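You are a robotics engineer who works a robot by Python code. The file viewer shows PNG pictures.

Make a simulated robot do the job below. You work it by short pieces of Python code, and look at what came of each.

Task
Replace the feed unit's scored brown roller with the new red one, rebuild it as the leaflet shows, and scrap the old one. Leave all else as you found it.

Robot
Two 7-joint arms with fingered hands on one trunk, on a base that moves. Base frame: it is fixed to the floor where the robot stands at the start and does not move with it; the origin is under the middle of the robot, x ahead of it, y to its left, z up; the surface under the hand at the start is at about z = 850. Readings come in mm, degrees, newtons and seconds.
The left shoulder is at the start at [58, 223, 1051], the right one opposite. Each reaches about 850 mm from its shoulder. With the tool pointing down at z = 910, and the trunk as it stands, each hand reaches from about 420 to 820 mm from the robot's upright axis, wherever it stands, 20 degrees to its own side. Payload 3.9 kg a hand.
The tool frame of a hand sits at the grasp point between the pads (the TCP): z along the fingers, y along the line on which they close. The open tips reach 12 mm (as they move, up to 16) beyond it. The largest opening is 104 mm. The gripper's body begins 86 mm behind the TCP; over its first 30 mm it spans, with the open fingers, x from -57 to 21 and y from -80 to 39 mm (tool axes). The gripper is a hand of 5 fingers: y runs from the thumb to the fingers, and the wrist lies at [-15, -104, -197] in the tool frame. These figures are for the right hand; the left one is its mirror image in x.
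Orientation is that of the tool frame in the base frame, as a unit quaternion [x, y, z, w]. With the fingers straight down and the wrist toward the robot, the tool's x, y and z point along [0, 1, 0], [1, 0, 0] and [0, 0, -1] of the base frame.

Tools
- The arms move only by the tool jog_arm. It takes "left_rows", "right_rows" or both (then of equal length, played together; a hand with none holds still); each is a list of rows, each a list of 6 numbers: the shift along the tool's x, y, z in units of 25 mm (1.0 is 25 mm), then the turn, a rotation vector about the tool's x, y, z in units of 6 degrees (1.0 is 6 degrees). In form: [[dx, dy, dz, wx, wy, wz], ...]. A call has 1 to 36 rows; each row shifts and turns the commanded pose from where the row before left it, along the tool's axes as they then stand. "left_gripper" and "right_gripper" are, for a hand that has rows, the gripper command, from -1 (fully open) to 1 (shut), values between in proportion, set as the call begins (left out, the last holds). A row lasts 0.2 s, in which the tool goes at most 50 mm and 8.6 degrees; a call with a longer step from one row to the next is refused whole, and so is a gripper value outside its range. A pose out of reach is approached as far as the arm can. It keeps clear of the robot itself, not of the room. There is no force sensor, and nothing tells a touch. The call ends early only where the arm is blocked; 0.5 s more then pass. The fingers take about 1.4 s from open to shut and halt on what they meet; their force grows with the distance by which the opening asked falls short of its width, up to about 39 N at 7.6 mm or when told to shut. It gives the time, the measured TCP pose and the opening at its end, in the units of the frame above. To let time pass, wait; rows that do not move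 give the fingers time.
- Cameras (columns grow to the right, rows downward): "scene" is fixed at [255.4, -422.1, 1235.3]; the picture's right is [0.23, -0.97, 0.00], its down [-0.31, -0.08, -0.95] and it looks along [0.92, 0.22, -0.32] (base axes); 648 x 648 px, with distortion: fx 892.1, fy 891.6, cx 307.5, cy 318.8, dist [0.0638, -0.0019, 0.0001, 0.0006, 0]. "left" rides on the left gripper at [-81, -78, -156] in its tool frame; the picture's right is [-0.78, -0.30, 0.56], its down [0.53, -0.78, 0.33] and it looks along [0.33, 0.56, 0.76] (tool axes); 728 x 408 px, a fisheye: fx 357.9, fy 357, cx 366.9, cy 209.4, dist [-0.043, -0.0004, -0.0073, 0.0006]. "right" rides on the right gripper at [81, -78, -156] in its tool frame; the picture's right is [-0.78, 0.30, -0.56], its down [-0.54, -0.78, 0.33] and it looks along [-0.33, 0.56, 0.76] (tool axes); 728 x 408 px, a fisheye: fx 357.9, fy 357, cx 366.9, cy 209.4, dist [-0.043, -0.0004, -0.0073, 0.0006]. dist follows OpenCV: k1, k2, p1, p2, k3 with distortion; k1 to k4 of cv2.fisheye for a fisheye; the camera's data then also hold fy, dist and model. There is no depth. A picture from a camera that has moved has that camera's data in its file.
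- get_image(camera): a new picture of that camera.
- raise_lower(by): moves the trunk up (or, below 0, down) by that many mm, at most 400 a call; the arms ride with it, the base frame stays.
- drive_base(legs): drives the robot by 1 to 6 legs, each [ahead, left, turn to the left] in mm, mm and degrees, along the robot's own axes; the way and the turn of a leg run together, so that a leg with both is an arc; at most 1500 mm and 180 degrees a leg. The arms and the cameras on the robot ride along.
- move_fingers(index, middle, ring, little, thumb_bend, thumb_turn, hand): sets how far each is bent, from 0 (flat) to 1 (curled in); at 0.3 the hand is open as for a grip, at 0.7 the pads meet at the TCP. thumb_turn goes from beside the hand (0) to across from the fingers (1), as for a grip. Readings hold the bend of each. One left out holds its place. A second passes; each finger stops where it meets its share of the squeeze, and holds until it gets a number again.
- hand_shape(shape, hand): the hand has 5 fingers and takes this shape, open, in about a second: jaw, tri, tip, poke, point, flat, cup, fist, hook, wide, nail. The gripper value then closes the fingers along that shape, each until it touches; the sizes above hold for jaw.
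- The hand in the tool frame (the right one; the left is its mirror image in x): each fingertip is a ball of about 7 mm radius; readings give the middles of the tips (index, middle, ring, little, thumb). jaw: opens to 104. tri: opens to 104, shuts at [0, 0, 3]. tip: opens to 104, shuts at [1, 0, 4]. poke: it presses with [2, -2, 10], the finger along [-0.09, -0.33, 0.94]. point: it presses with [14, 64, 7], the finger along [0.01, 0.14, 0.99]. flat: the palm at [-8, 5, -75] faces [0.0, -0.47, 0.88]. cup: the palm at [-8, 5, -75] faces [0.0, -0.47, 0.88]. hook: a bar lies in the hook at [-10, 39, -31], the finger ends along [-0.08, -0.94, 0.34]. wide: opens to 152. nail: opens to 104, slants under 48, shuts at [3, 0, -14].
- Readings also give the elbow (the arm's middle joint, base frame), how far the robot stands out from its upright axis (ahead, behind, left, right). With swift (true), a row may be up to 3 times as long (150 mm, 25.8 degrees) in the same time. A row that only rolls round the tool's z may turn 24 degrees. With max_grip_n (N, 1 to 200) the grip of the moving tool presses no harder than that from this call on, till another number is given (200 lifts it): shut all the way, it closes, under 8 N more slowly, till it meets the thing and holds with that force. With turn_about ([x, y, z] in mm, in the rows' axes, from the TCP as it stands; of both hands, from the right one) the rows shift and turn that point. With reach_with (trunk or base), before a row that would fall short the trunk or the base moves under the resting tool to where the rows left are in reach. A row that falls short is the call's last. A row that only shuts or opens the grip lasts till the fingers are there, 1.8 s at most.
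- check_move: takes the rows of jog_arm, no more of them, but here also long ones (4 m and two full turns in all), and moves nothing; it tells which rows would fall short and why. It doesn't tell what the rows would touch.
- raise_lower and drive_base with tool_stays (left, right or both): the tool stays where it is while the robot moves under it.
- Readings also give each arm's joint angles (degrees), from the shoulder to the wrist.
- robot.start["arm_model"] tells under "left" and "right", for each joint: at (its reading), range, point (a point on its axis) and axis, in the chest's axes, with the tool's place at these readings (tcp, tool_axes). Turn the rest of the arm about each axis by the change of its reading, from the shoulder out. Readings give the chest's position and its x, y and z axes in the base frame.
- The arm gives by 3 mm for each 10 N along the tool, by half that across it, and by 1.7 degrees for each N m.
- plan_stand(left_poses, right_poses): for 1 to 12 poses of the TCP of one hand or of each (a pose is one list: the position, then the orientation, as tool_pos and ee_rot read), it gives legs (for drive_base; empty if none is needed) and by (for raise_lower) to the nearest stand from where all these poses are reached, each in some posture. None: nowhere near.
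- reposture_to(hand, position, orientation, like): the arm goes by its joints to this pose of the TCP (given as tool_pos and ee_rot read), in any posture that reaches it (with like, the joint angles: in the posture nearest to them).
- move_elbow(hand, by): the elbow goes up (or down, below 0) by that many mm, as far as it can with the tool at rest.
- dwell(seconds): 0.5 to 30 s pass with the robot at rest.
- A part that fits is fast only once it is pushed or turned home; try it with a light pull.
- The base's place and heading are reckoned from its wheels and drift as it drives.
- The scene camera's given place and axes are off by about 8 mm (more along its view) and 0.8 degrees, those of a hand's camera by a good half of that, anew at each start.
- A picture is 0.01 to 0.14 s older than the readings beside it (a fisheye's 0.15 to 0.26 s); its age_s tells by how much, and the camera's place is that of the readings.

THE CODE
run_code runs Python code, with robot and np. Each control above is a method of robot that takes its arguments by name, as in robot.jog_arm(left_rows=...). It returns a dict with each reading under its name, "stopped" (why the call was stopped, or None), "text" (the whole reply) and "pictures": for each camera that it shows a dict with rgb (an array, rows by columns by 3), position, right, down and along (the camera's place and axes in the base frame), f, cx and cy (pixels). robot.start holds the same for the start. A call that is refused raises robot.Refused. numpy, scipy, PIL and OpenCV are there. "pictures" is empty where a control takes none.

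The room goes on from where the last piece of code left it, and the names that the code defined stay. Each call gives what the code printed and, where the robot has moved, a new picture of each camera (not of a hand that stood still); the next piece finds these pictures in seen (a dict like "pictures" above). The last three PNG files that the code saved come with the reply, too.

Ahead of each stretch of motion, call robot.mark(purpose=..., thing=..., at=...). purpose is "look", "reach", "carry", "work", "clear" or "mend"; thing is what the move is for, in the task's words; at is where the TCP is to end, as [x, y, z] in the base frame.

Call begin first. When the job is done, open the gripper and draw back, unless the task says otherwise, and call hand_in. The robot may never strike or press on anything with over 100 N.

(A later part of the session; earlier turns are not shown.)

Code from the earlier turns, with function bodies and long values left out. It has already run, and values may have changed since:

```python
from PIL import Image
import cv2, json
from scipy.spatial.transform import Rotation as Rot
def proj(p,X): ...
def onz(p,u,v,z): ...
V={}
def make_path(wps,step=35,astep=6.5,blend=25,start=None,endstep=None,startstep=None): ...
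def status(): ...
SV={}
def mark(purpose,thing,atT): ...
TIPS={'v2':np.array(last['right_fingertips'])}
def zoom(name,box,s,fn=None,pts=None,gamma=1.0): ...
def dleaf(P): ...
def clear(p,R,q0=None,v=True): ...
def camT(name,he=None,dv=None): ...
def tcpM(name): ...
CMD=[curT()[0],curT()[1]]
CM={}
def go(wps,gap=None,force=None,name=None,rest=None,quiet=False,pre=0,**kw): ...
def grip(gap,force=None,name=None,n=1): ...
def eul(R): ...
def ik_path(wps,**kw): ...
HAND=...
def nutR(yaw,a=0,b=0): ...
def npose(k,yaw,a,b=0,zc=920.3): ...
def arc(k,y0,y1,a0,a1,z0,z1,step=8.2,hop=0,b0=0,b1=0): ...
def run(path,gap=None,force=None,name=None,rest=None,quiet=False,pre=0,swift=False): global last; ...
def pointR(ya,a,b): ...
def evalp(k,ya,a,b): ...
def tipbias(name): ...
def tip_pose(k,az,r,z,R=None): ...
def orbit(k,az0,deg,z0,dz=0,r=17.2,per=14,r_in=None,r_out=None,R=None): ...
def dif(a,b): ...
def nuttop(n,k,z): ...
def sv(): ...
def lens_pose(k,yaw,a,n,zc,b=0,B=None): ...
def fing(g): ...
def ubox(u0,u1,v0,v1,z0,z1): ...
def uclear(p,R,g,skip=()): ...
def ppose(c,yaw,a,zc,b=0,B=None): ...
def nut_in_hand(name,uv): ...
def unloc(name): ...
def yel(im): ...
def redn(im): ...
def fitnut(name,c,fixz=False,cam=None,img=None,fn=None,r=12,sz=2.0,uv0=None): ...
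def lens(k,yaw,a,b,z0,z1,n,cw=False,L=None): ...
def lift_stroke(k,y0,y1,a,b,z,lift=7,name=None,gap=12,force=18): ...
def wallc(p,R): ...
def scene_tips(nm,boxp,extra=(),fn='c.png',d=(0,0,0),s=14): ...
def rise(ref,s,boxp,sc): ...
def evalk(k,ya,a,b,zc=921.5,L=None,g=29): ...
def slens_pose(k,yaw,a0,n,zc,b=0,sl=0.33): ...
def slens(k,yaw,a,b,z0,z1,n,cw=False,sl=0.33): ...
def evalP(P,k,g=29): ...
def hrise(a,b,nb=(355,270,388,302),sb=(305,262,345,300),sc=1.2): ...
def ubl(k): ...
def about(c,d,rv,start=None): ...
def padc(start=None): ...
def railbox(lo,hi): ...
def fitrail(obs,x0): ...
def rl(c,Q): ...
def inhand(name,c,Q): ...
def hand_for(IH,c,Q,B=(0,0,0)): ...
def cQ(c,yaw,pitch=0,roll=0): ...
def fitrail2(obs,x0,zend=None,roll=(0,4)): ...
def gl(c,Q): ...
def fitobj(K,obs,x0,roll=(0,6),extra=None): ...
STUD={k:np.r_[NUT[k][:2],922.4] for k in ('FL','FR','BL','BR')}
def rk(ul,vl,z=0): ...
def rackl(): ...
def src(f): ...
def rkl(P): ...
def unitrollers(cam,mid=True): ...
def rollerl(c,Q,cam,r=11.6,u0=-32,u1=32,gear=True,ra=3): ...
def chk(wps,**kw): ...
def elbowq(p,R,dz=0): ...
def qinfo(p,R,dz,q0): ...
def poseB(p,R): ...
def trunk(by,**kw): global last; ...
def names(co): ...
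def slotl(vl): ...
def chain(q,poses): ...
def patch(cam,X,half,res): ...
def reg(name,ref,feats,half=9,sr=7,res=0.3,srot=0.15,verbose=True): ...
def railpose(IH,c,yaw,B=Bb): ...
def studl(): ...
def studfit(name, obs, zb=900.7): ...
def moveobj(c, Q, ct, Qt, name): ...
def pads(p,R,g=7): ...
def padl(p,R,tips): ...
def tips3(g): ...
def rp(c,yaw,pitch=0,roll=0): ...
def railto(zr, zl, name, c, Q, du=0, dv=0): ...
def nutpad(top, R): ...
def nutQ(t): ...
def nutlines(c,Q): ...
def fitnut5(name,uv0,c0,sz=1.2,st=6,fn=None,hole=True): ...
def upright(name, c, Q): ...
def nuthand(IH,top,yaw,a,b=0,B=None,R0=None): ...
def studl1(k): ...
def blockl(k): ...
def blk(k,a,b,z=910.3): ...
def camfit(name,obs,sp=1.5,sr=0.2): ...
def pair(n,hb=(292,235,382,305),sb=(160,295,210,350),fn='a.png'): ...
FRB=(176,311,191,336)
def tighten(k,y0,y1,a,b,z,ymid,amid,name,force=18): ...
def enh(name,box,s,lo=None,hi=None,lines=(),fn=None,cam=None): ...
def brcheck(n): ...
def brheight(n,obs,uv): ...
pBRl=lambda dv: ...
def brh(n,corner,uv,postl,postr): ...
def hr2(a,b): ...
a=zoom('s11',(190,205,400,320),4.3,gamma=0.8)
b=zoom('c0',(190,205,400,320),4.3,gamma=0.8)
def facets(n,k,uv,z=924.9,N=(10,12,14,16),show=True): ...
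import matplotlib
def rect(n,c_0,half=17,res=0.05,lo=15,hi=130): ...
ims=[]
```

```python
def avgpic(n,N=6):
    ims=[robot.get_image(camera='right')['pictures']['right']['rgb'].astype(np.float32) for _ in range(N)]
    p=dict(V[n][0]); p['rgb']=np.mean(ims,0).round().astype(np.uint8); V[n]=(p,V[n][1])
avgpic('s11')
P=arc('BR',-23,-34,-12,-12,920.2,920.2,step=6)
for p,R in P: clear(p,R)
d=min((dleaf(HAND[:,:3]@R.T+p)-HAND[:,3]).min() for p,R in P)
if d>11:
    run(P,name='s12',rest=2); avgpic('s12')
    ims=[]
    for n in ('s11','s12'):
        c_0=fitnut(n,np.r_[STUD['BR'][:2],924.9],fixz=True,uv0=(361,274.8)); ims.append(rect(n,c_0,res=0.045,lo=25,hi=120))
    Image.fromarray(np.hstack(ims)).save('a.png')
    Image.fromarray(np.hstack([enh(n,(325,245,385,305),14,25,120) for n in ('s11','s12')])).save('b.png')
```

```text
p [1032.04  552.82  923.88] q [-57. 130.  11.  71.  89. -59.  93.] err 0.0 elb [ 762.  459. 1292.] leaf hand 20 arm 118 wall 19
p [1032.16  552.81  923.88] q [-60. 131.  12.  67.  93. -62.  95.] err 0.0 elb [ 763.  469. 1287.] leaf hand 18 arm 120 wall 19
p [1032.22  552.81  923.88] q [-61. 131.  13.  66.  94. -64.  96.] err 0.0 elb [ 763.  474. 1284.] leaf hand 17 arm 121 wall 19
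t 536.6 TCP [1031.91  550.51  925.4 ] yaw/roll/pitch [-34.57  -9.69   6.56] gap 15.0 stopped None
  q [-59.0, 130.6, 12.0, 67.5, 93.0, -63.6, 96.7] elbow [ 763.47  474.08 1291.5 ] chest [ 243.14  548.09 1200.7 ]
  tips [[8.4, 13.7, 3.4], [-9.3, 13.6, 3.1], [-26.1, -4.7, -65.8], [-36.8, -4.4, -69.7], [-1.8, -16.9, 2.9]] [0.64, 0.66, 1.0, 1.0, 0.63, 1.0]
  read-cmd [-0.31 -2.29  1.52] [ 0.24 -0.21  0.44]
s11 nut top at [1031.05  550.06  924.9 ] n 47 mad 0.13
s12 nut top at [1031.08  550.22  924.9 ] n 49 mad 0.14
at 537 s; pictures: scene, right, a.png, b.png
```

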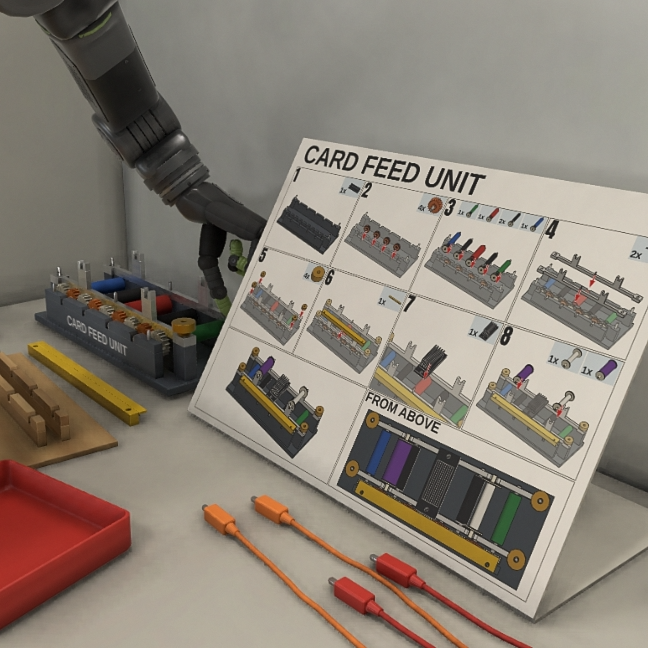

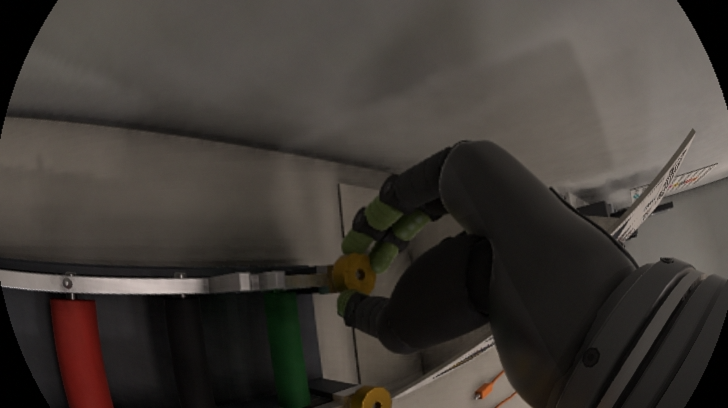

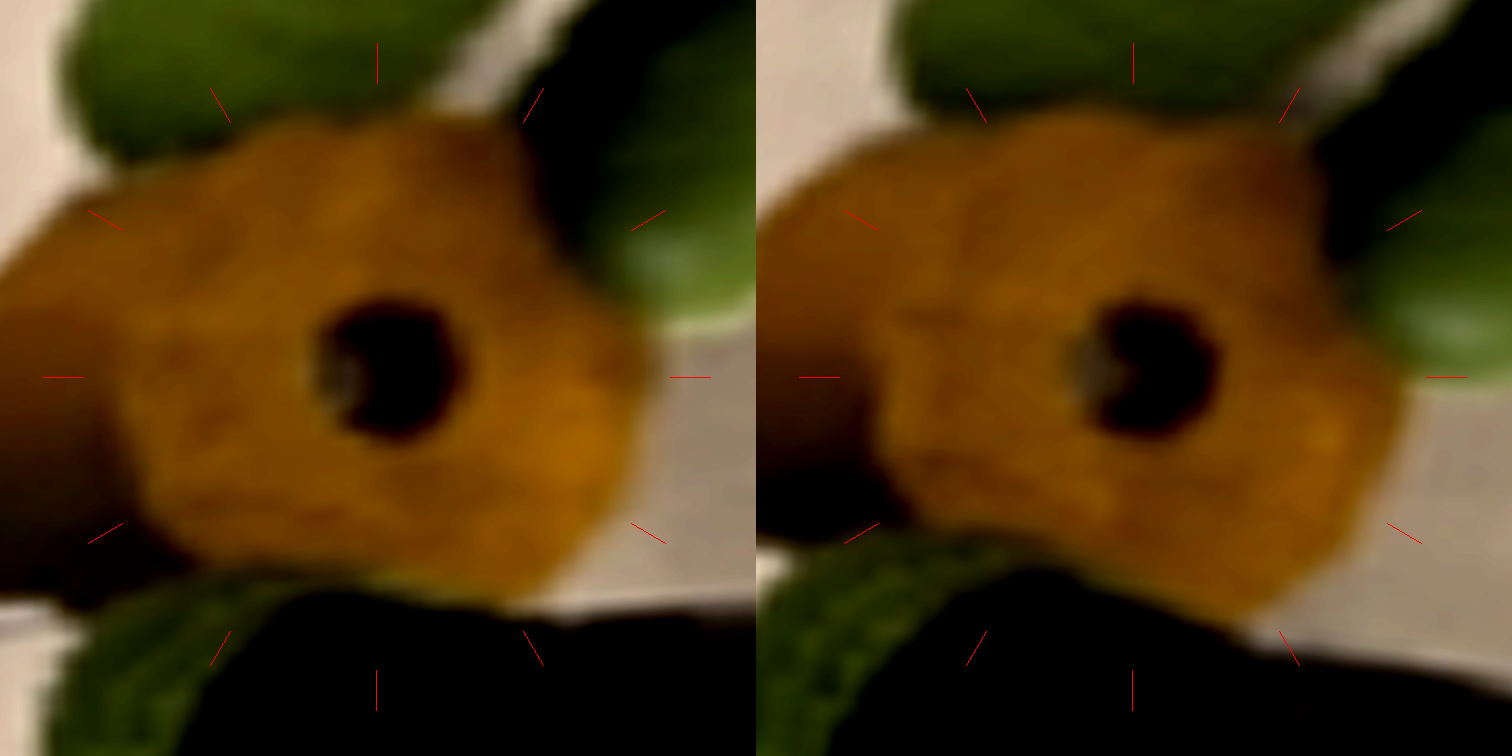

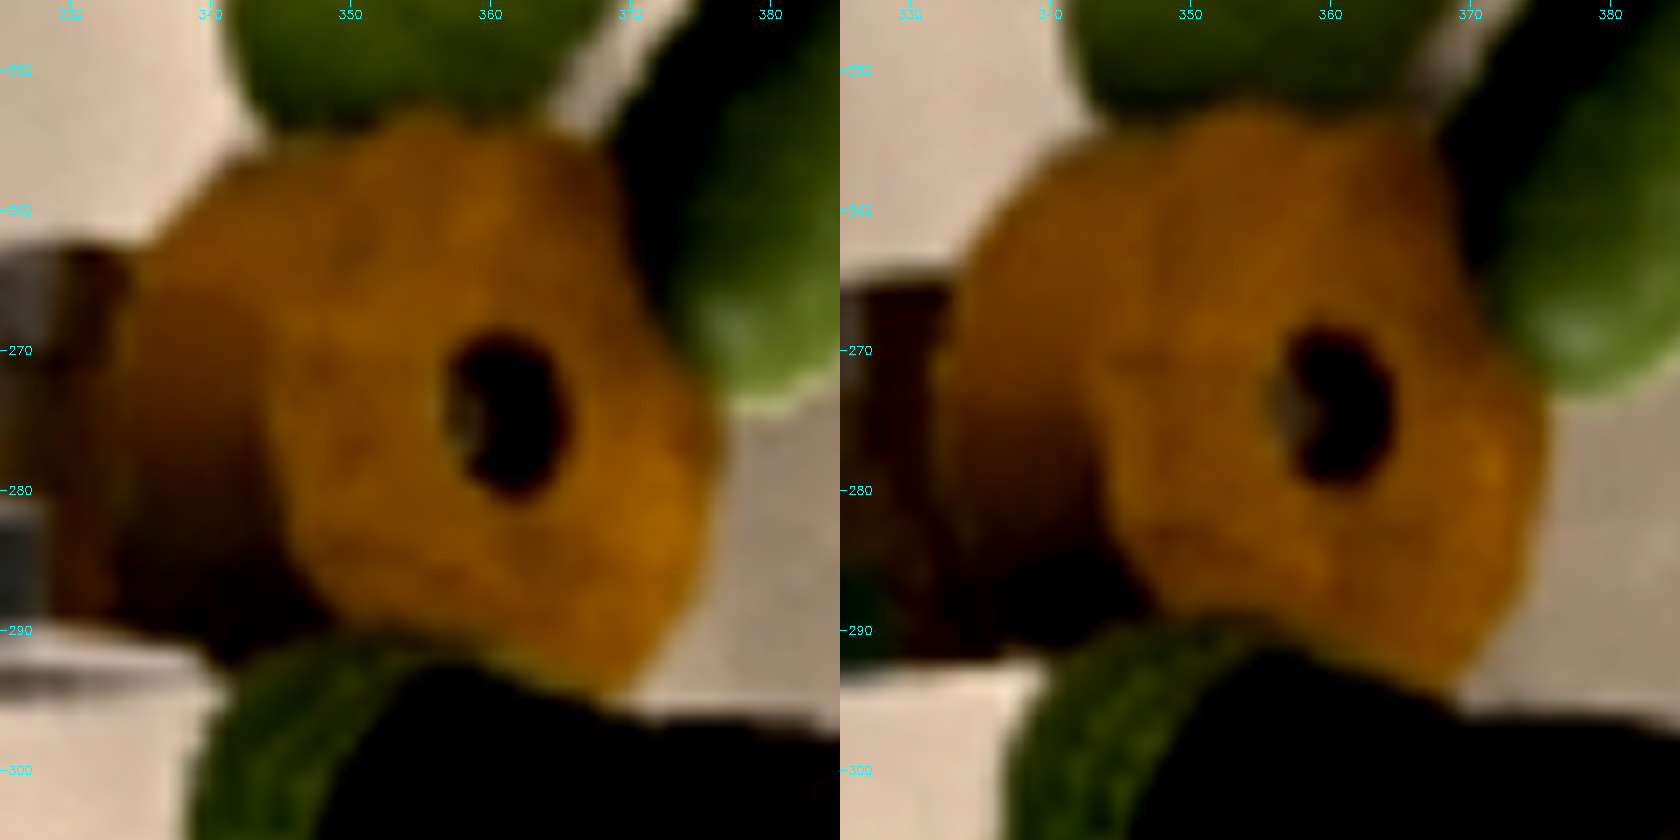

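```python
def stroke(k,ycur,y0,y1,a,b,z,name,force=18,last_deg=12,uv=(361,274)):
    if ycur is not None:
        run([],gap=29,rest=1,quiet=True)
        run(arc(k,ycur,y0,a,a,z,z,b0=b,b1=b),quiet=True)
    run([],gap=10,force=force,rest=1,name=name+'a',quiet=True); avgpic(name+'a')
    sg=np.sign(y1-y0)
    run(arc(k,y0,y1-sg*last_deg,a,a,z,z-0.2,b0=b,b1=b),name=name+'b',rest=1,quiet=True); avgpic(name+'b')
    run(arc(k,y1-sg*last_deg,y1,a,a,z-0.2,z-0.2,b0=b,b1=b,step=6.5),name=name,rest=1,quiet=True); avgpic(name)
    for n in (name+'a',name+'b',name): print(n,TIPS[n][[0,1,4]].tolist(),np.degrees(Rot.from_matrix(tcpM(n)[1]@CM[n][1].T).as_rotvec()).round(2))
    ims=[]
    for n in (name+'a',name+'b',name):
        im=V[n][0]['rgb'][255:292,345:375]; ims.append(enh(n,(330,245,385,302),11,np.percentile(im,5)*0.9,np.percentile(im,99)*1.05))
    Image.fromarray(np.hstack(ims)).save('a.png')
stroke('BR',-34,30,-30,-12,0,920.4,'s13')
ims=[]
for n in ('q10a','q10','q11'):
    im=V[n][0]['rgb'][255:292,345:375]; ims.append(enh(n,(330,245,385,302),11,np.percentile(im,5)*0.9,np.percentile(im,99)*1.05))
Image.fromarray(np.hstack(ims)).save('b.png')
```

```text
s13a [[9.5, 14.7, 4.6], [-8.0, 14.1, 3.7], [0.1, -16.9, 2.8]] [-0.04 -0.29  0.08]
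s13b [[10.4, 14.4, 2.7], [-9.2, 11.7, 2.2], [-5.2, -14.2, 2.0]] [ 0.27 -0.06  0.14]
s13 [[9.0, 15.7, 3.2], [-9.2, 11.7, 2.2], [-4.9, -13.9, 2.6]] [ 0.22 -0.11  0.32]
at 545 s; pictures: scene, right, a.png, b.png
```

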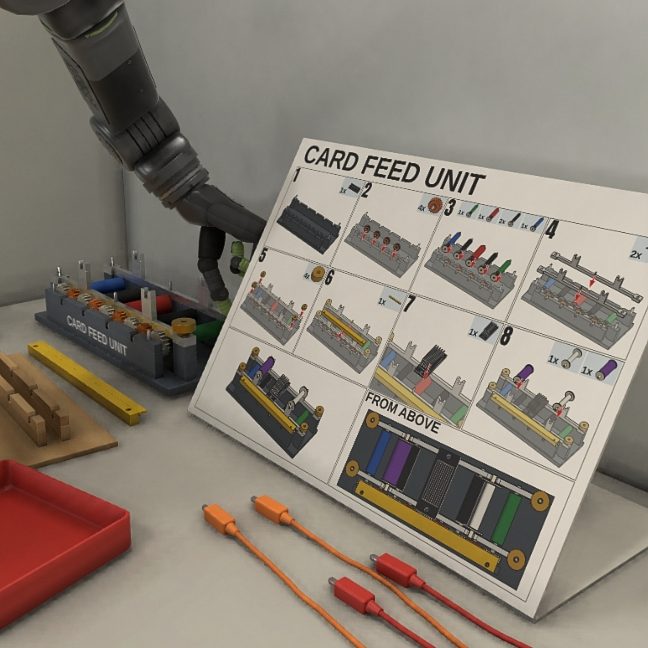

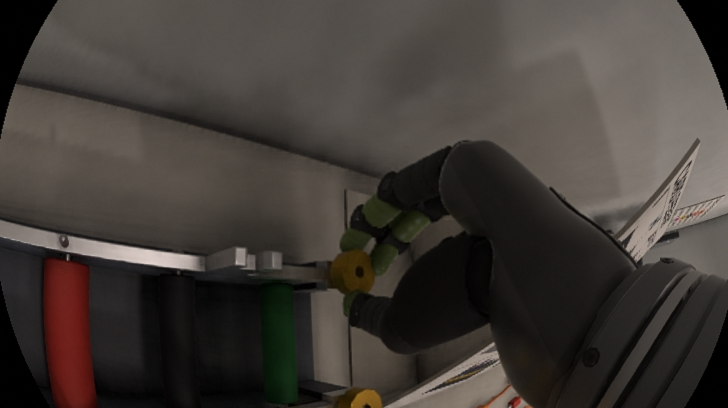

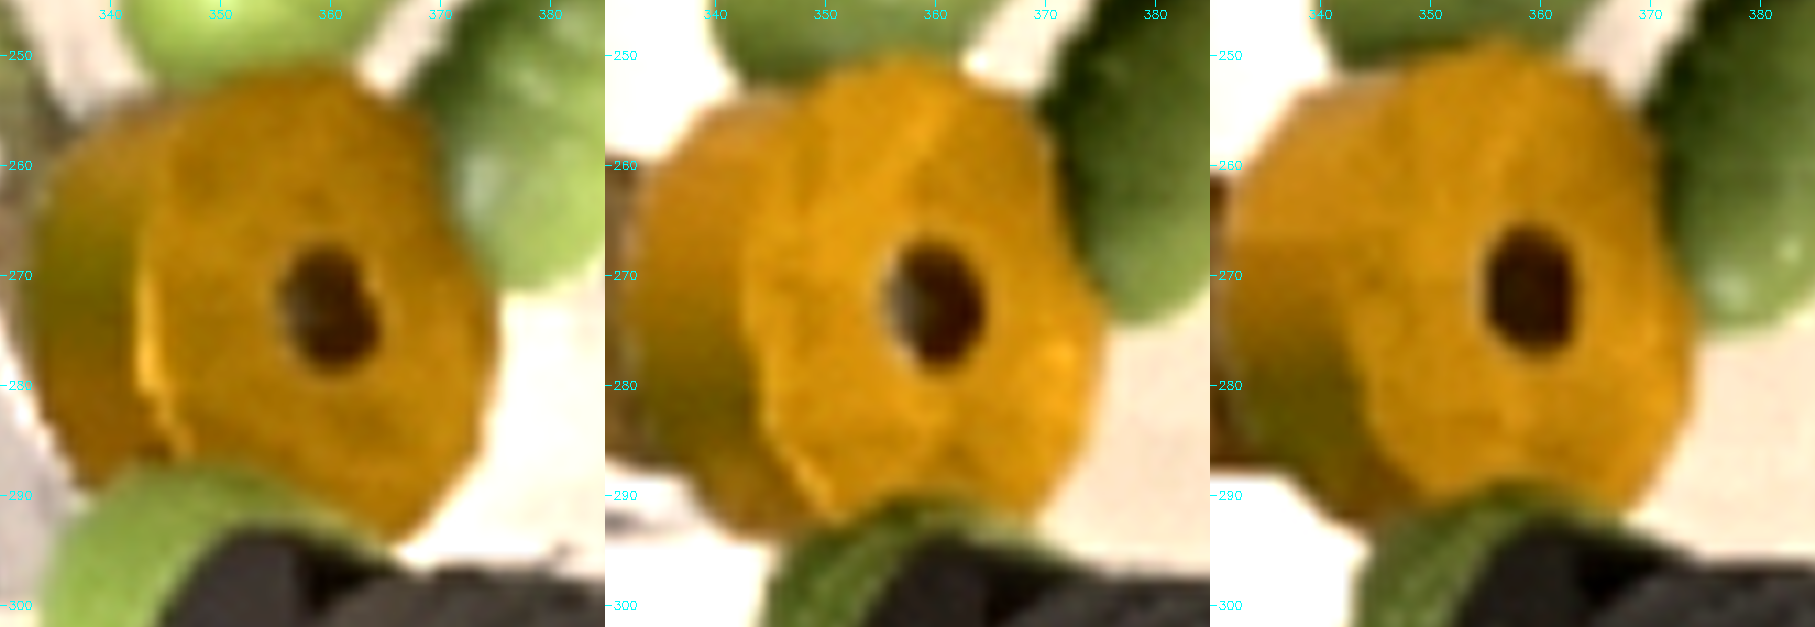

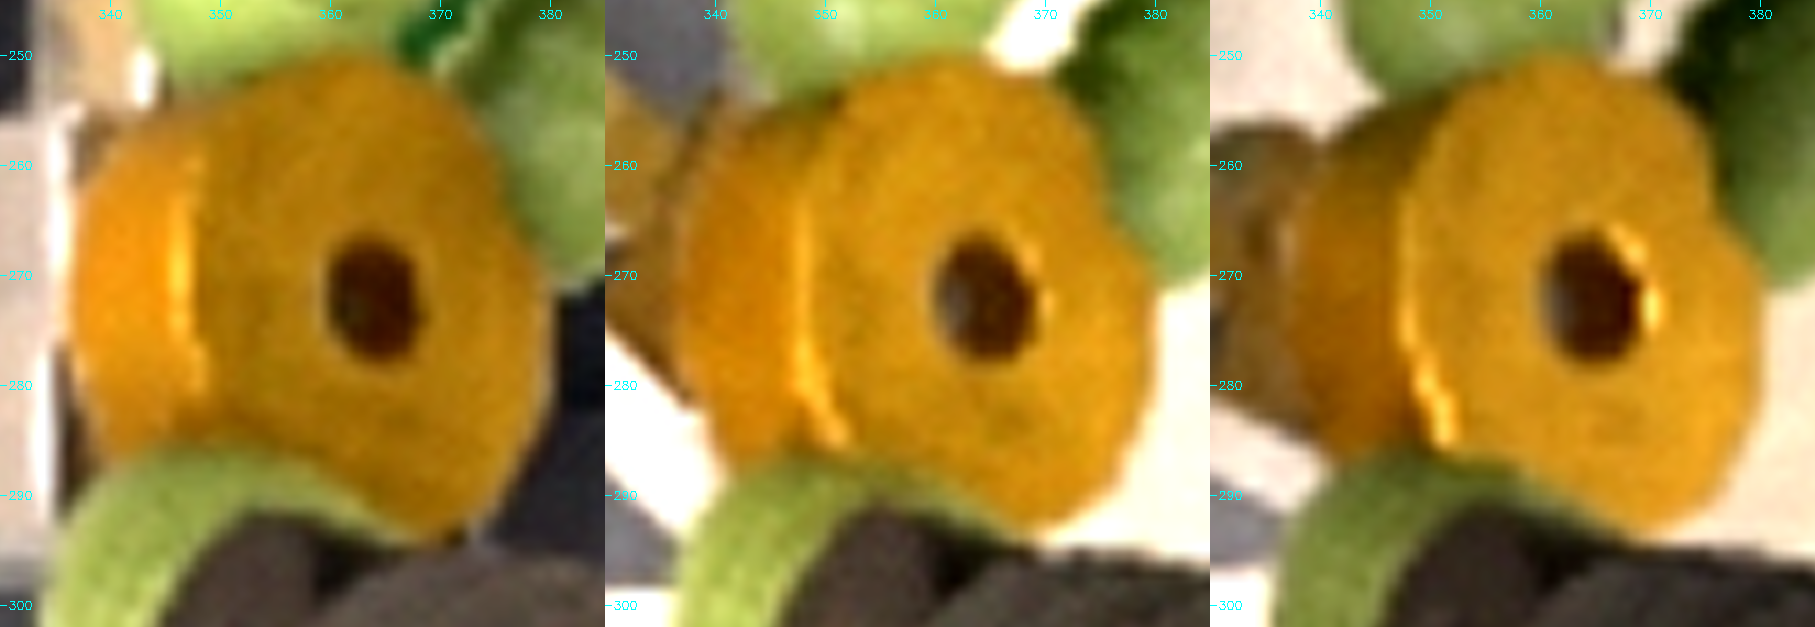

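```python
for n in V:
    t=TIPS.get(n)
    if t is None or n not in CM: continue
    p=CM[n][0]
    for k in ('FR','FL','BL','BR'):
        if np.linalg.norm(p[:2]-STUD[k][:2])<8 and p[2]<935 and t[0,1]<18: print(n,k,p.round(1),eul(CM[n][1]).round(0),t[[0,1,4]].tolist())
print(rise('g0',SV['s13'],FRB,0.89),rise('g0',SV['s1'],FRB,0.89),rise('g0',SV['s2'],FRB,0.89),FRB)
```

```text
n2 FR [956.3 552.1 922.8] [25. -4.  0.] [[9.8, 15.0, 3.8], [-9.3, 13.5, 4.1], [-0.5, -16.9, 3.3]]
n3 FR [956.3 552.1 926.8] [25. -4.  0.] [[9.8, 15.0, 3.8], [-10.4, 13.8, 3.6], [-0.5, -16.9, 3.3]]
n4 FR [956.2 552.1 925.8] [57. -3. -2.] [[9.8, 15.0, 3.8], [-9.2, 12.8, 4.2], [1.5, -15.7, 2.6]]
n5 FR [956.2 552.1 930.3] [57. -3. -2.] [[9.8, 15.0, 3.8], [-9.2, 12.8, 4.2], [1.5, -15.7, 2.6]]
n8 FR [955.7 553.2 923.8] [-16. -10.   3.] [[9.0, 15.0, 4.1], [-9.9, 14.8, 2.8], [1.0, -14.8, 2.0]]
n9 FR [955.1 552.7 929.5] [30. -9. -5.] [[8.0, 16.2, 3.0], [-9.9, 14.8, 2.8], [1.1, -14.8, 1.3]]
n12 FR [955.  551.6 927.3] [ 86.  -1. -10.] [[8.5, 17.4, 4.3], [-8.7, 15.4, 3.9], [1.5, -13.8, 1.3]]
r3 FR [955.  551.6 929.4] [ 86.  -1. -10.] [[7.9, 14.8, 4.7], [-9.0, 16.1, 4.8], [0.7, -16.2, 3.5]]
r4 FR [955.  551.6 930.1] [ 86.  -1. -10.] [[8.5, 15.7, 3.0], [-9.2, 15.2, 4.7], [2.0, -14.9, 2.3]]
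r6 FR [955.  551.6 933.5] [ 86.  -1. -10.] [[8.7, 13.5, 3.8], [-10.7, 15.4, 3.5], [-1.6, -16.2, 1.6]]
f5 FL [959.3 841.9 933.1] [90. -4.  0.] [[9.2, 16.6, 4.0], [-9.3, 12.6, 2.9], [0.3, -15.2, 1.8]]
f6 FL [959.3 841.9 933.3] [92. -4. -0.] [[7.8, 10.6, 1.5], [-10.4, 12.2, 3.2], [-2.1, -9.2, 0.9]]
f8 FL [959.4 841.5 931.1] [92.  0.  0.] [[8.9, 15.1, 3.4], [-9.0, 11.2, 3.7], [-1.0, -16.6, 3.1]]
b3 BL [1034.8  841.   929.8] [62.  2. -1.] [[8.2, 15.0, 4.0], [-7.9, 13.4, 3.5], [-0.9, -15.8, 3.1]]
c3 BR [1029.7  551.4  931.5] [ 32. -10.  -6.] [[8.5, 14.3, 3.7], [-8.7, 12.5, 3.1], [0.7, -16.6, 3.4]]
q4 FR [958.9 552.6 932. ] [83.  3. -9.] [[9.4, 17.0, 4.2], [-7.7, 10.6, 3.5], [-0.2, -14.8, 2.3]]
q5 FR [958.9 552.6 925.7] [83.  3. -9.] [[10.1, 16.2, 4.9], [-7.7, 10.6, 3.5], [0.2, -13.8, 2.1]]
q10a FR [954.8 554.4 923.9] [70. -3. -9.] [[8.5, 14.9, 2.9], [-10.1, 14.4, 2.9], [0.1, -16.9, 1.5]]
q10 FR [955.2 555.5 923.6] [ 10. -10.  -2.] [[8.5, 14.9, 2.9], [-10.1, 14.4, 2.9], [-0.3, -15.4, 1.1]]
q11 FR [955.5 555.7 923.6] [ -9. -10.   1.] [[8.5, 14.9, 2.9], [-10.1, 14.4, 2.9], [-0.3, -15.4, 1.1]]
s5 BR [1030.3  551.2  932.4] [30. -7. -8.] [[7.8, 14.9, 2.6], [-8.5, 13.8, 3.3], [-0.5, -16.2, 2.7]]
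s6 BR [1030.3  550.7  925.9] [30. -7. -8.] [[9.4, 16.3, 4.1], [-9.1, 15.1, 3.5], [-0.8, -15.6, 2.2]]
s7 BR [1031.3  552.8  925.6] [-20. -11.   0.] [[7.7, 15.1, 4.8], [-8.3, 14.0, 3.9], [-1.9, -15.8, 2.8]]
s11a BR [1031.   552.2  924.2] [ 30. -10.  -6.] [[9.7, 15.2, 4.2], [-8.9, 12.9, 3.0], [0.4, -16.5, 3.8]]
s11 BR [1032.   552.8  923.9] [-24. -11.   5.] [[8.4, 13.7, 3.4], [-8.9, 14.6, 3.8], [-2.1, -15.6, 3.1]]
s12 BR [1032.2  552.8  923.9] [-35. -10.   7.] [[8.4, 13.7, 3.4], [-9.3, 13.6, 3.1], [-1.8, -16.9, 2.9]]
s13a BR [1031.   552.2  924.1] [ 30. -10.  -6.] [[9.5, 14.7, 4.6], [-8.0, 14.1, 3.7], [0.1, -16.9, 2.8]]
s13b BR [1031.9  552.8  923.9] [-19. -11.   4.] [[10.4, 14.4, 2.7], [-9.2, 11.7, 2.2], [-5.2, -14.2, 2.0]]
s13 BR [1032.1  552.8  923.9] [-31. -10.   6.] [[9.0, 15.7, 3.2], [-9.2, 11.7, 2.2], [-4.9, -13.9, 2.6]]
0.24719101123595505 0.29213483146067415 0.15730337078651688 (176, 311, 191, 336)
at 545 s; pictures: none, as the robot has not moved
```

```python
BN=np.array([1.0,-0.8,1.8])
p0,R0=CMD[0].copy(),CMD[1].copy()
pF,RF=npose('FR',82,-10,0,920.5)
W=[(p0+[0,2,26],nutR(-18,-12)),(np.array([995,558,958.]),nutR(30,-11)),(pF+[0,0,26],nutR(76,-10)),(pF+[0,0,14],RF),(pF,RF)]
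ik_path(W,astep=8); chk(W,astep=8)
for p,R in make_path(W,start=CMD,astep=8):
    S=fing(33); P=S[:,:3]@R.T+p+BN; dn=[]
    for k in ('FR','BR'):
        r_0=np.linalg.norm(P[:,:2]-STUD[k][:2],axis=1); dn.append((np.hypot(np.maximum(r_0-12,0),np.maximum(P[:,2]-925,0))-S[:,3]).min())
    print(p.round(0),eul(R).round(0),uclear(p+BN,R,33)[:2],np.round(dn,1),round((dleaf(HAND[:,:3]@R.T+p)-HAND[:,3]).min()))
for y in (82,60,30,0,-14): clear(*npose('FR',y,-10,0,920.5))
```

```text
17 rows; leaflet 19 wall 19 ikerr 0.0 end q [ 19.  98. -42.  89. 123. -33. -54.] elbow [ 716.  261. 1236.]
17 every row is in reach
right fingertips at the last pose, as now bent (base frame): [[1103.0, -78.0, 922.0], [1114.0, -92.0, 925.0], [1106.0, -106.0, 995.0], [1112.0, -115.0, 1003.0], [1092.0, -108.0, 925.0]]
[1032.  553.  930.] [-28. -11.   6.] (np.float64(12.6), 'studBR') [30.4  3.6] 19
[1032.  554.  942.] [-22. -11.   5.] (np.float64(17.6), 'studBR') [34.4  9.3] 19
[1029.  555.  950.] [-15. -12.   3.] (np.float64(22.0), 'studBR') [35.3 14.6] 20
[1023.  556.  952.] [ -7. -12.   2.] (np.float64(20.2), 'studBR') [30.9 14.4] 22
[1017.  556.  953.] [  1. -12.  -0.] (np.float64(19.9), 'studBR') [27.  15.2] 25
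[1012.  557.  954.] [  8. -11.  -2.] (np.float64(21.7), 'studBR') [24.2 16.5] 27
[1006.  557.  956.] [ 16. -11.  -3.] (np.float64(23.6), 'studBR') [22.5 18.6] 30
[1000.  558.  957.] [ 24. -10.  -4.] (np.float64(25.3), 'studBR') [21.8 22.1] 33
[994. 558. 957.] [31. -9. -6.] (np.float64(26.9), 'studFR') [21.2 23.1] 36
[987. 557. 956.] [39. -8. -7.] (np.float64(24.9), 'studFR') [19.8 24. ] 40
[981. 556. 955.] [47. -7. -8.] (np.float64(23.6), 'studFR') [18.4 26.6] 43
[974. 555. 954.] [54. -6. -8.] (np.float64(23.1), 'studFR') [17.4 31. ] 47
[967. 554. 953.] [62. -5. -9.] (np.float64(23.2), 'studFR') [16.6 36.9] 52
[961. 553. 951.] [69. -4. -9.] (np.float64(23.4), 'studFR') [16.3 43.8] 53
[956. 552. 948.] [ 77.  -2. -10.] (np.float64(21.9), 'studFR') [14.  49.6] 49
[955. 552. 937.] [ 82.  -1. -10.] (np.float64(15.5), 'studFR') [ 6.  49.1] 40
[955. 552. 924.] [ 82.  -1. -10.] (np.float64(9.1), 'gears') [ 3.9 48.4] 34
p [955.21 552.45 924.21] q [-38.  80.  35.  89.  99. -50. -45.] err 0.0 elb [ 702.  245. 1151.] leaf hand 34 arm 82 wall 106
p [955.12 552.88 924.21] q [-50.  80.  44.  98.  75. -45.  -4.] err 0.0 elb [ 698.  238. 1160.] leaf hand 49 arm 113 wall 103
p [955.26 553.45 924.21] q [-22. 119. -19. 104.  52. -28.  79.] err 0.0 elb [ 729.  343. 1333.] leaf hand 29 arm 142 wall 104
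p [955.67 553.88 924.21] q [-34. 120.  -2. 101.  62. -53.  97.] err 0.0 elb [ 744.  371. 1319.] leaf hand 18 arm 160 wall 97
p [955.92 553.99 924.21] q [-41. 123.   3.  98.  70. -59. 105.] err 0.0 elb [ 749.  398. 1319.] leaf hand 21 arm 164 wall 96
at 545 s; pictures: scene
```

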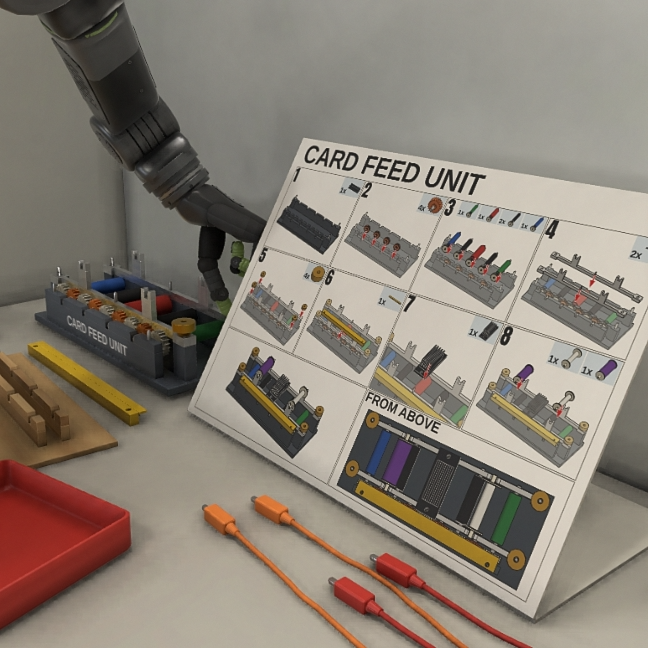

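```python
pF,RF=npose('FR',72,-10,0,920.5)
mark('reach','thumb nut on front right stud (take up the last slack)',pF)
grip(33,n=1)
p0=CMD[0].copy()
W=[(p0+[0,2,26],nutR(-18,-12)),(np.array([995,558,957.]),nutR(26,-11)),(pF+[0,0,26],nutR(67,-10)),(pF+[0,0,14],RF),(pF,RF)]
go(W,astep=8,name='s14',rest=2)
c_0=fitnut('s14',np.r_[STUD['FR'][:2],924.9],fixz=True); p_,R_=tcpM('s14'); print('in hand',R_.T@(c_0-[0,0,4.3]-p_))
```

```text
t 546.4 TCP [1030.59  552.76  925.4 ] yaw/roll/pitch [-30.93 -10.13   6.16] gap 33.0 stopped None
  q [-57.9, 129.2, 12.7, 69.6, 89.8, -62.6, 95.6] elbow [ 762.23  460.65 1292.7 ] chest [ 244.41  548.72 1200.5 ]
  tips [[8.8, 22.8, 3.9], [-9.0, 23.8, 4.2], [-25.3, -7.9, -55.9], [-35.9, -9.0, -63.4], [0.4, -24.5, 3.2]] [0.57, 0.57, 0.96, 0.98, 0.58, 1.0]
  read-cmd [-1.54 -0.05  1.52] [0.2  0.03 0.06]
t 550.0 TCP [954.   550.17 927.4 ] yaw/roll/pitch [71.85 -2.77 -9.57] gap 32.9 stopped None
  q [15.6, 102.3, -41.6, 93.6, 115.0, -25.6, -35.7] elbow [ 712.66  264.64 1258.6 ] chest [ 243.89  545.8  1200.2 ]
  tips [[8.8, 22.8, 3.9], [-9.0, 23.8, 4.2], [-25.2, -6.4, -55.1], [-36.1, -9.0, -62.1], [0.4, -24.5, 3.2]] [0.57, 0.57, 0.95, 0.97, 0.58, 1.0]
  read-cmd [-1.15 -2.47  3.19] [ 0.37 -0.07  0.1 ]
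s14 nut top at [956.94 551.23 924.9 ] n 70 mad 0.3
in hand [-1.25  1.89  7.13]
at 550 s; pictures: scene, right
```

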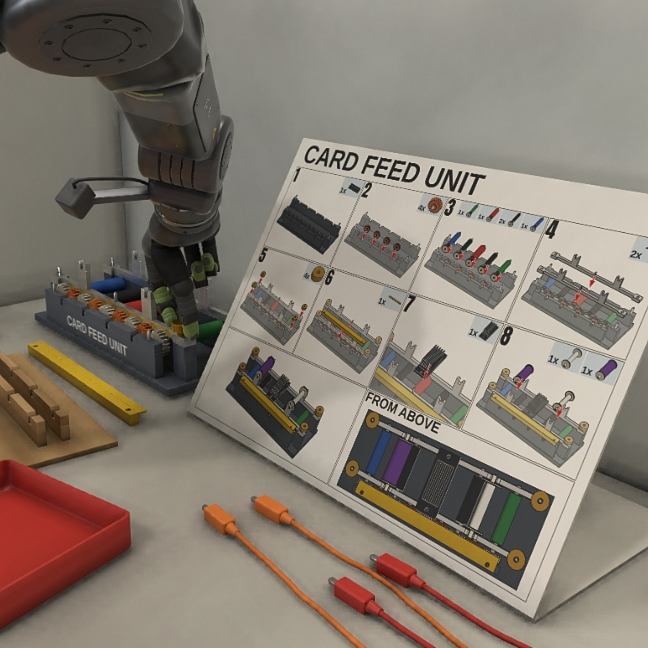

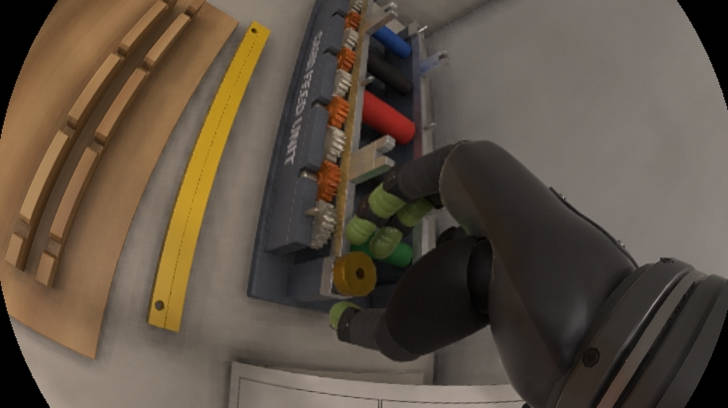

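```python
mark('work','thumb nut on front right stud: tighten',npose('FR',-8,-10,0,920.2)[0])
stroke('FR',None,72,-8,-10,0,920.2,'s15',last_deg=14)
print(rise('g0',SV['s15'],FRB,0.89))
```

```text
s15a [[8.2, 17.7, 4.0], [-9.5, 15.4, 3.0], [-0.4, -14.5, 1.6]] [ 0.37 -0.08  0.05]
s15b [[7.4, 16.0, 3.5], [-8.3, 14.3, 1.9], [-1.8, -16.6, 2.0]] [ 0.39 -0.06 -0.15]
s15 [[7.4, 16.0, 3.5], [-9.4, 14.7, 2.4], [-2.1, -15.1, 2.2]] [ 0.33 -0.15 -0.2 ]
-0.15730337078651688
at 555 s; pictures: scene, right, a.png
```

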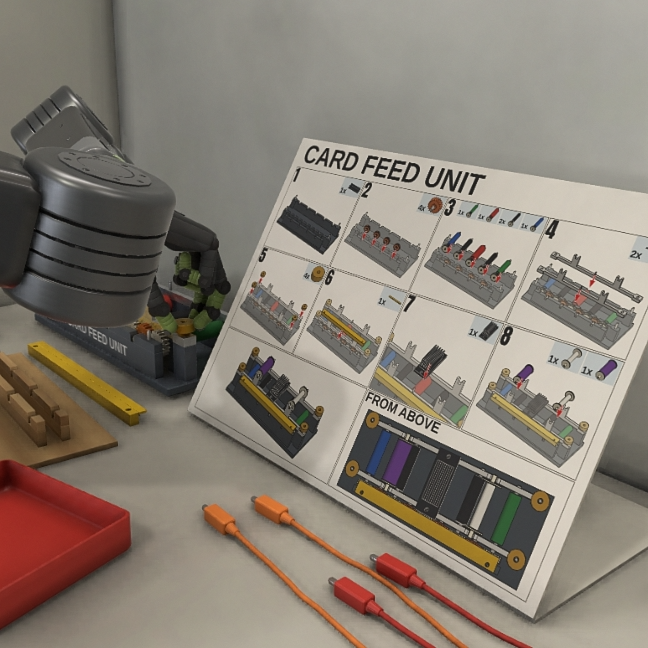

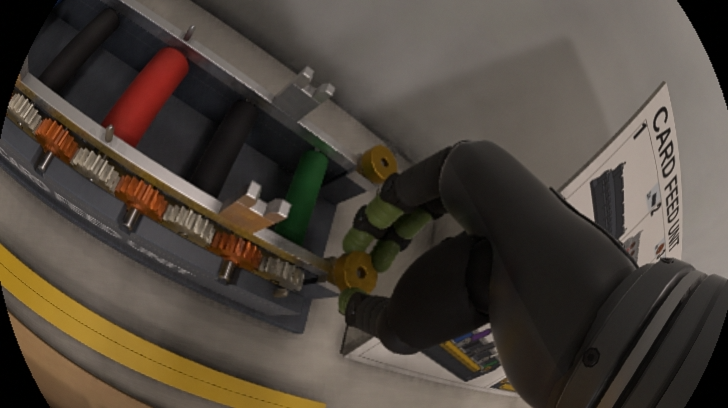

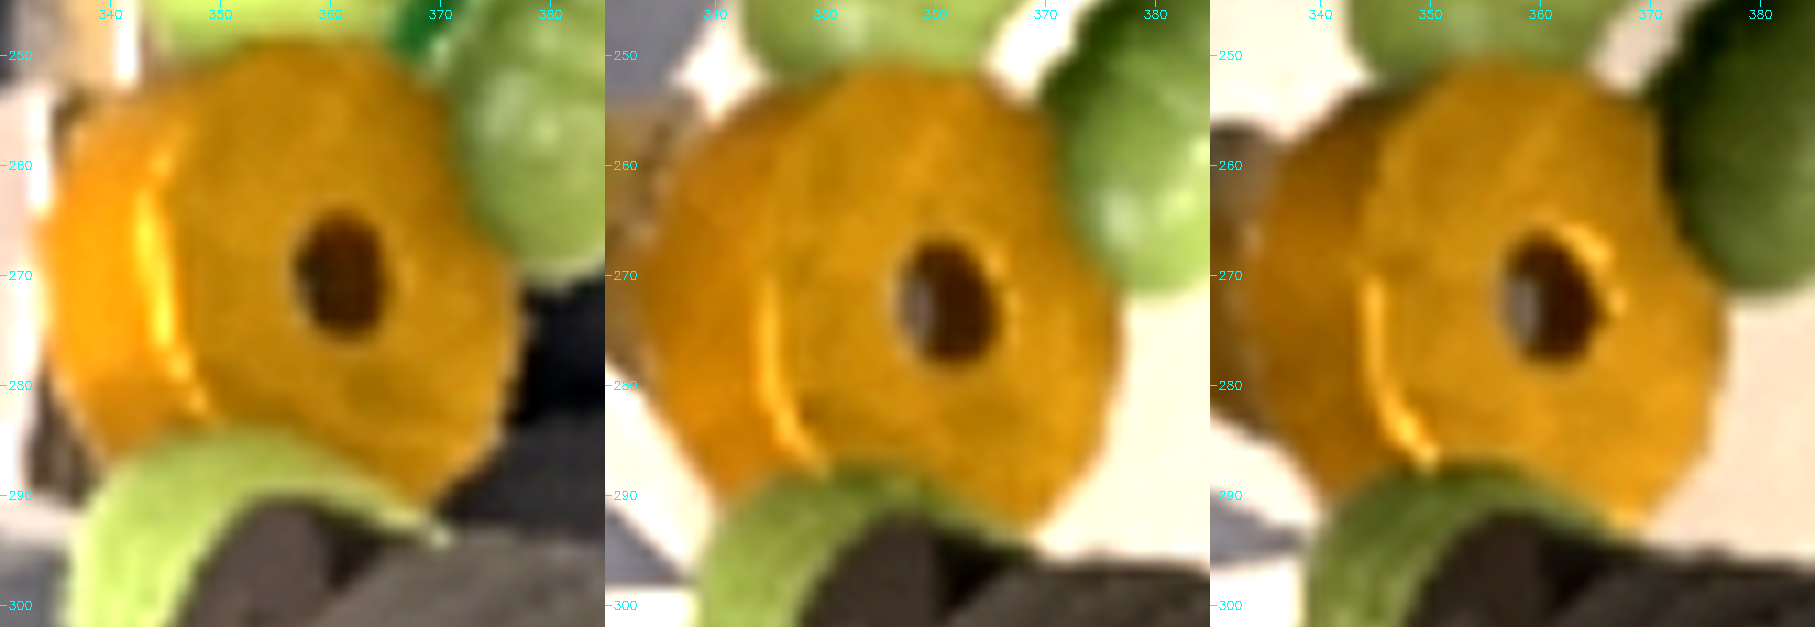

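```python
status()
def phase(n,k,uv,z=924.9):
    cam=camT(n); img=V[n][0]['rgb'].astype(np.float32)
    import io,contextlib
    with contextlib.redirect_stdout(io.StringIO()): c_0=fitnut(n,np.r_[STUD[k][:2],z],fixz=True,uv0=uv)
    ch=redn(V[n][0]['rgb']).astype(np.float32)
    th=np.radians(np.arange(0,360,1.5)); E=np.c_[np.cos(th),np.sin(th),0*th]; dirn=(c_0-cam['position'])[:2]; dirn/=np.linalg.norm(dirn); cs=E[:,:2]@dirn
    Q=c_0+12*E-np.where((cs>0)[:,None],0,np.array([0,0,8.6])); rr=np.arange(-1.8,1.81,0.05); out=[]; st=[]; bg=[]
    for i in range(len(th)):
        pts=proj(cam,Q[i]+rr[:,None]*E[i]).astype(np.float32); val=cv2.remap(ch,pts[:,0][None],pts[:,1][None],cv2.INTER_CUBIC)[0]
        col=cv2.remap(img,pts[-6:,0][None],pts[-6:,1][None],cv2.INTER_LINEAR)[0].mean(0)
        g=np.maximum(-np.gradient(val),0)**3; out.append((g@rr)/max(g.sum(),1e-12)); st.append(val[:10].mean()-val[-10:].mean()); bg.append(col)
    out=np.array(out); st=np.array(st); bg=np.array(bg)
    ok=(np.abs(cs)>0.3)&(st>0.55*np.percentile(st,85))&(bg[:,1]<bg[:,0]*1.03)&(np.abs(out)<1.0)
    # remove slow trend inside each run, then take the 12th harmonic
    idx=np.where(ok)[0]; runs=np.split(idx,np.where(np.diff(idx)>1)[0]+1); A=[];b=[]; runs=[r for r in runs if len(r)>=22]; N=len(runs)
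    for j,r in enumerate(runs):
        t=th[r]-th[r].mean(); M=np.zeros((len(r),2+3*N)); M[:,0]=np.cos(12*th[r]); M[:,1]=np.sin(12*th[r]); M[:,2+3*j]=1; M[:,3+3*j]=t; M[:,4+3*j]=t*t*(len(r)>40); A.append(M); b.append(out[r])
    if not N: print(n,'no run'); return
    A=np.vstack(A); b=np.concatenate(b); x_=np.linalg.lstsq(A,b,rcond=None)[0]; ph=np.degrees(np.arctan2(x_[1],x_[0]))/12%30
    print(n,'hand yaw %.0f'%eul(tcpM(n)[1])[0],'vertex phase %.1f amp %.2f res %.2f'%(ph,np.hypot(*x_[:2]),(A@x_-b).std()),[(round(np.degrees(th[r[0]])),round(np.degrees(th[r[-1]]))) for r in runs]); return ph
for n,uv in (('s11a',(359,273)),('s11',(361,274.8)),('s12',(360,274)),('s13a',(359.7,273)),('s13b',(360,272.7)),('s13',(359,271.5))): phase(n,'BR',uv)
for n,uv in (('q10a',(364,272)),('q10',(364.3,272)),('q11',(364.5,272)),('q12',(366,274)),('s14',(360,273)),('s15a',(361,270)),('s15b',(361,272.5)),('s15',(361,272.3))): phase(n,'FR',uv)
```

```text
t 555.0 TCP [954.   552.61 926.3 ] yaw/roll/pitch [-8.77 -9.56  1.37] gap 18.4 stopped None
  q [17.6, 71.5, -14.3, 100.7, 34.5, -94.8, 70.9] elbow [ 729.31  311.37 1100.4 ] chest [ 244.44  547.28 1197.5 ]
  tips [[7.4, 16.0, 3.5], [-9.4, 14.7, 2.4], [-25.1, -3.4, -66.7], [-37.2, -6.2, -71.0], [-2.1, -15.1, 2.2]] [0.63, 0.66, 1.0, 1.0, 0.63, 1.0]
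s11a hand yaw 30 vertex phase 11.5 amp 0.13 res 0.14 [(153, 197), (264, 330)]
s11 hand yaw -24 vertex phase 3.5 amp 0.12 res 0.09 [(30, 63), (210, 282)]
s12 hand yaw -35 vertex phase 20.9 amp 0.09 res 0.08 [(20, 60), (200, 270)]
s13a hand yaw 30 vertex phase 19.8 amp 0.11 res 0.10 [(84, 115), (152, 194), (264, 334)]
s13b hand yaw -19 vertex phase 9.0 amp 0.14 res 0.11 [(36, 86), (136, 177), (216, 279)]
s13 hand yaw -31 vertex phase 0.4 amp 0.15 res 0.09 [(24, 63), (204, 262), (316, 348)]
q10a hand yaw 70 vertex phase 8.2 amp 0.10 res 0.20 [(124, 226), (304, 358)]
q10 hand yaw 10 vertex phase 16.0 amp 0.14 res 0.07 [(244, 315)]
q11 hand yaw -8 vertex phase 25.3 amp 0.15 res 0.05 [(226, 296)]
q12 hand yaw -8 vertex phase 24.6 amp 0.11 res 0.11 [(134, 190), (226, 358)]
s14 hand yaw 72 vertex phase 24.1 amp 0.05 res 0.17 [(141, 204), (230, 270), (308, 345)]
s15a hand yaw 72 vertex phase 26.1 amp 0.11 res 0.23 [(147, 237), (308, 358)]
s15b hand yaw 5 vertex phase 24.4 amp 0.14 res 0.12 [(123, 177), (242, 308)]
s15 hand yaw -9 vertex phase 10.0 amp 0.16 res 0.11 [(46, 88), (132, 164), (226, 296)]
at 555 s; pictures: none, as the robot has not moved
```

```python
for n,k,uv in (('c0','BR',(346.7,278.5)),('g0','FR',None),('f0','FL',None),('b0','BL',None),('n1','FR',None)):
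    try: phase(n,k,uv)
    except Exception as e: print(n,e)
stroke('FR',-8,72,-8,-10,0,920.1,'s16',last_deg=14)
for n in ('s16a','s16b','s16'): phase(n,'FR',(361,272))
status()
```

```text
c0 hand yaw -23 vertex phase 0.1 amp 0.16 res 0.08 [(30, 63), (130, 174), (210, 354)]
g0 hand yaw -0 vertex phase 29.3 amp 0.16 res 0.21 [(142, 195), (231, 262)]
f0 hand yaw 10 vertex phase 28.4 amp 0.11 res 0.14 [(0, 33), (69, 115), (135, 213), (312, 358)]
b0 hand yaw 10 vertex phase 28.6 amp 0.09 res 0.15 [(0, 39), (76, 126), (135, 204), (256, 358)]
n1 hand yaw 25 vertex phase 29.2 amp 0.08 res 0.09 [(0, 46), (82, 226), (262, 358)]
s16a [[9.8, 15.2, 3.7], [-9.1, 15.2, 3.3], [-0.6, -15.8, 3.0]] [ 0.16 -0.22  0.03]
s16b [[8.9, 14.0, 3.9], [-8.8, 14.1, 2.9], [-0.8, -16.1, 3.4]] [-0.13 -0.27  0.59]
s16 [[9.5, 15.4, 3.8], [-8.8, 14.1, 2.9], [-0.8, -16.1, 3.4]] [ 0.18 -0.12  0.57]
s16a hand yaw 72 vertex phase 9.8 amp 0.24 res 0.17 [(128, 239), (308, 358)]
s16b hand yaw 6 vertex phase 3.2 amp 0.05 res 0.13 [(138, 177), (242, 309)]
s16 hand yaw -8 vertex phase 17.9 amp 0.08 res 0.06 [(226, 294)]
t 565.1 TCP [955.52 551.48 925.9 ] yaw/roll/pitch [-7.99 -9.73  1.26] gap 14.2 stopped None
  q [-40.4, 108.8, 14.8, 100.2, 58.5, -68.1, 94.7] elbow [ 753.13  343.47 1269.3 ] chest [ 243.26  545.12 1201.3 ]
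  tips [[9.5, 15.4, 3.8], [-8.8, 14.1, 2.9], [-24.5, -4.8, -65.6], [-37.1, -5.4, -71.0], [-0.8, -16.1, 3.4]] [0.64, 0.65, 1.0, 1.0, 0.64, 1.0]
at 565 s; pictures: scene, right, a.png
```

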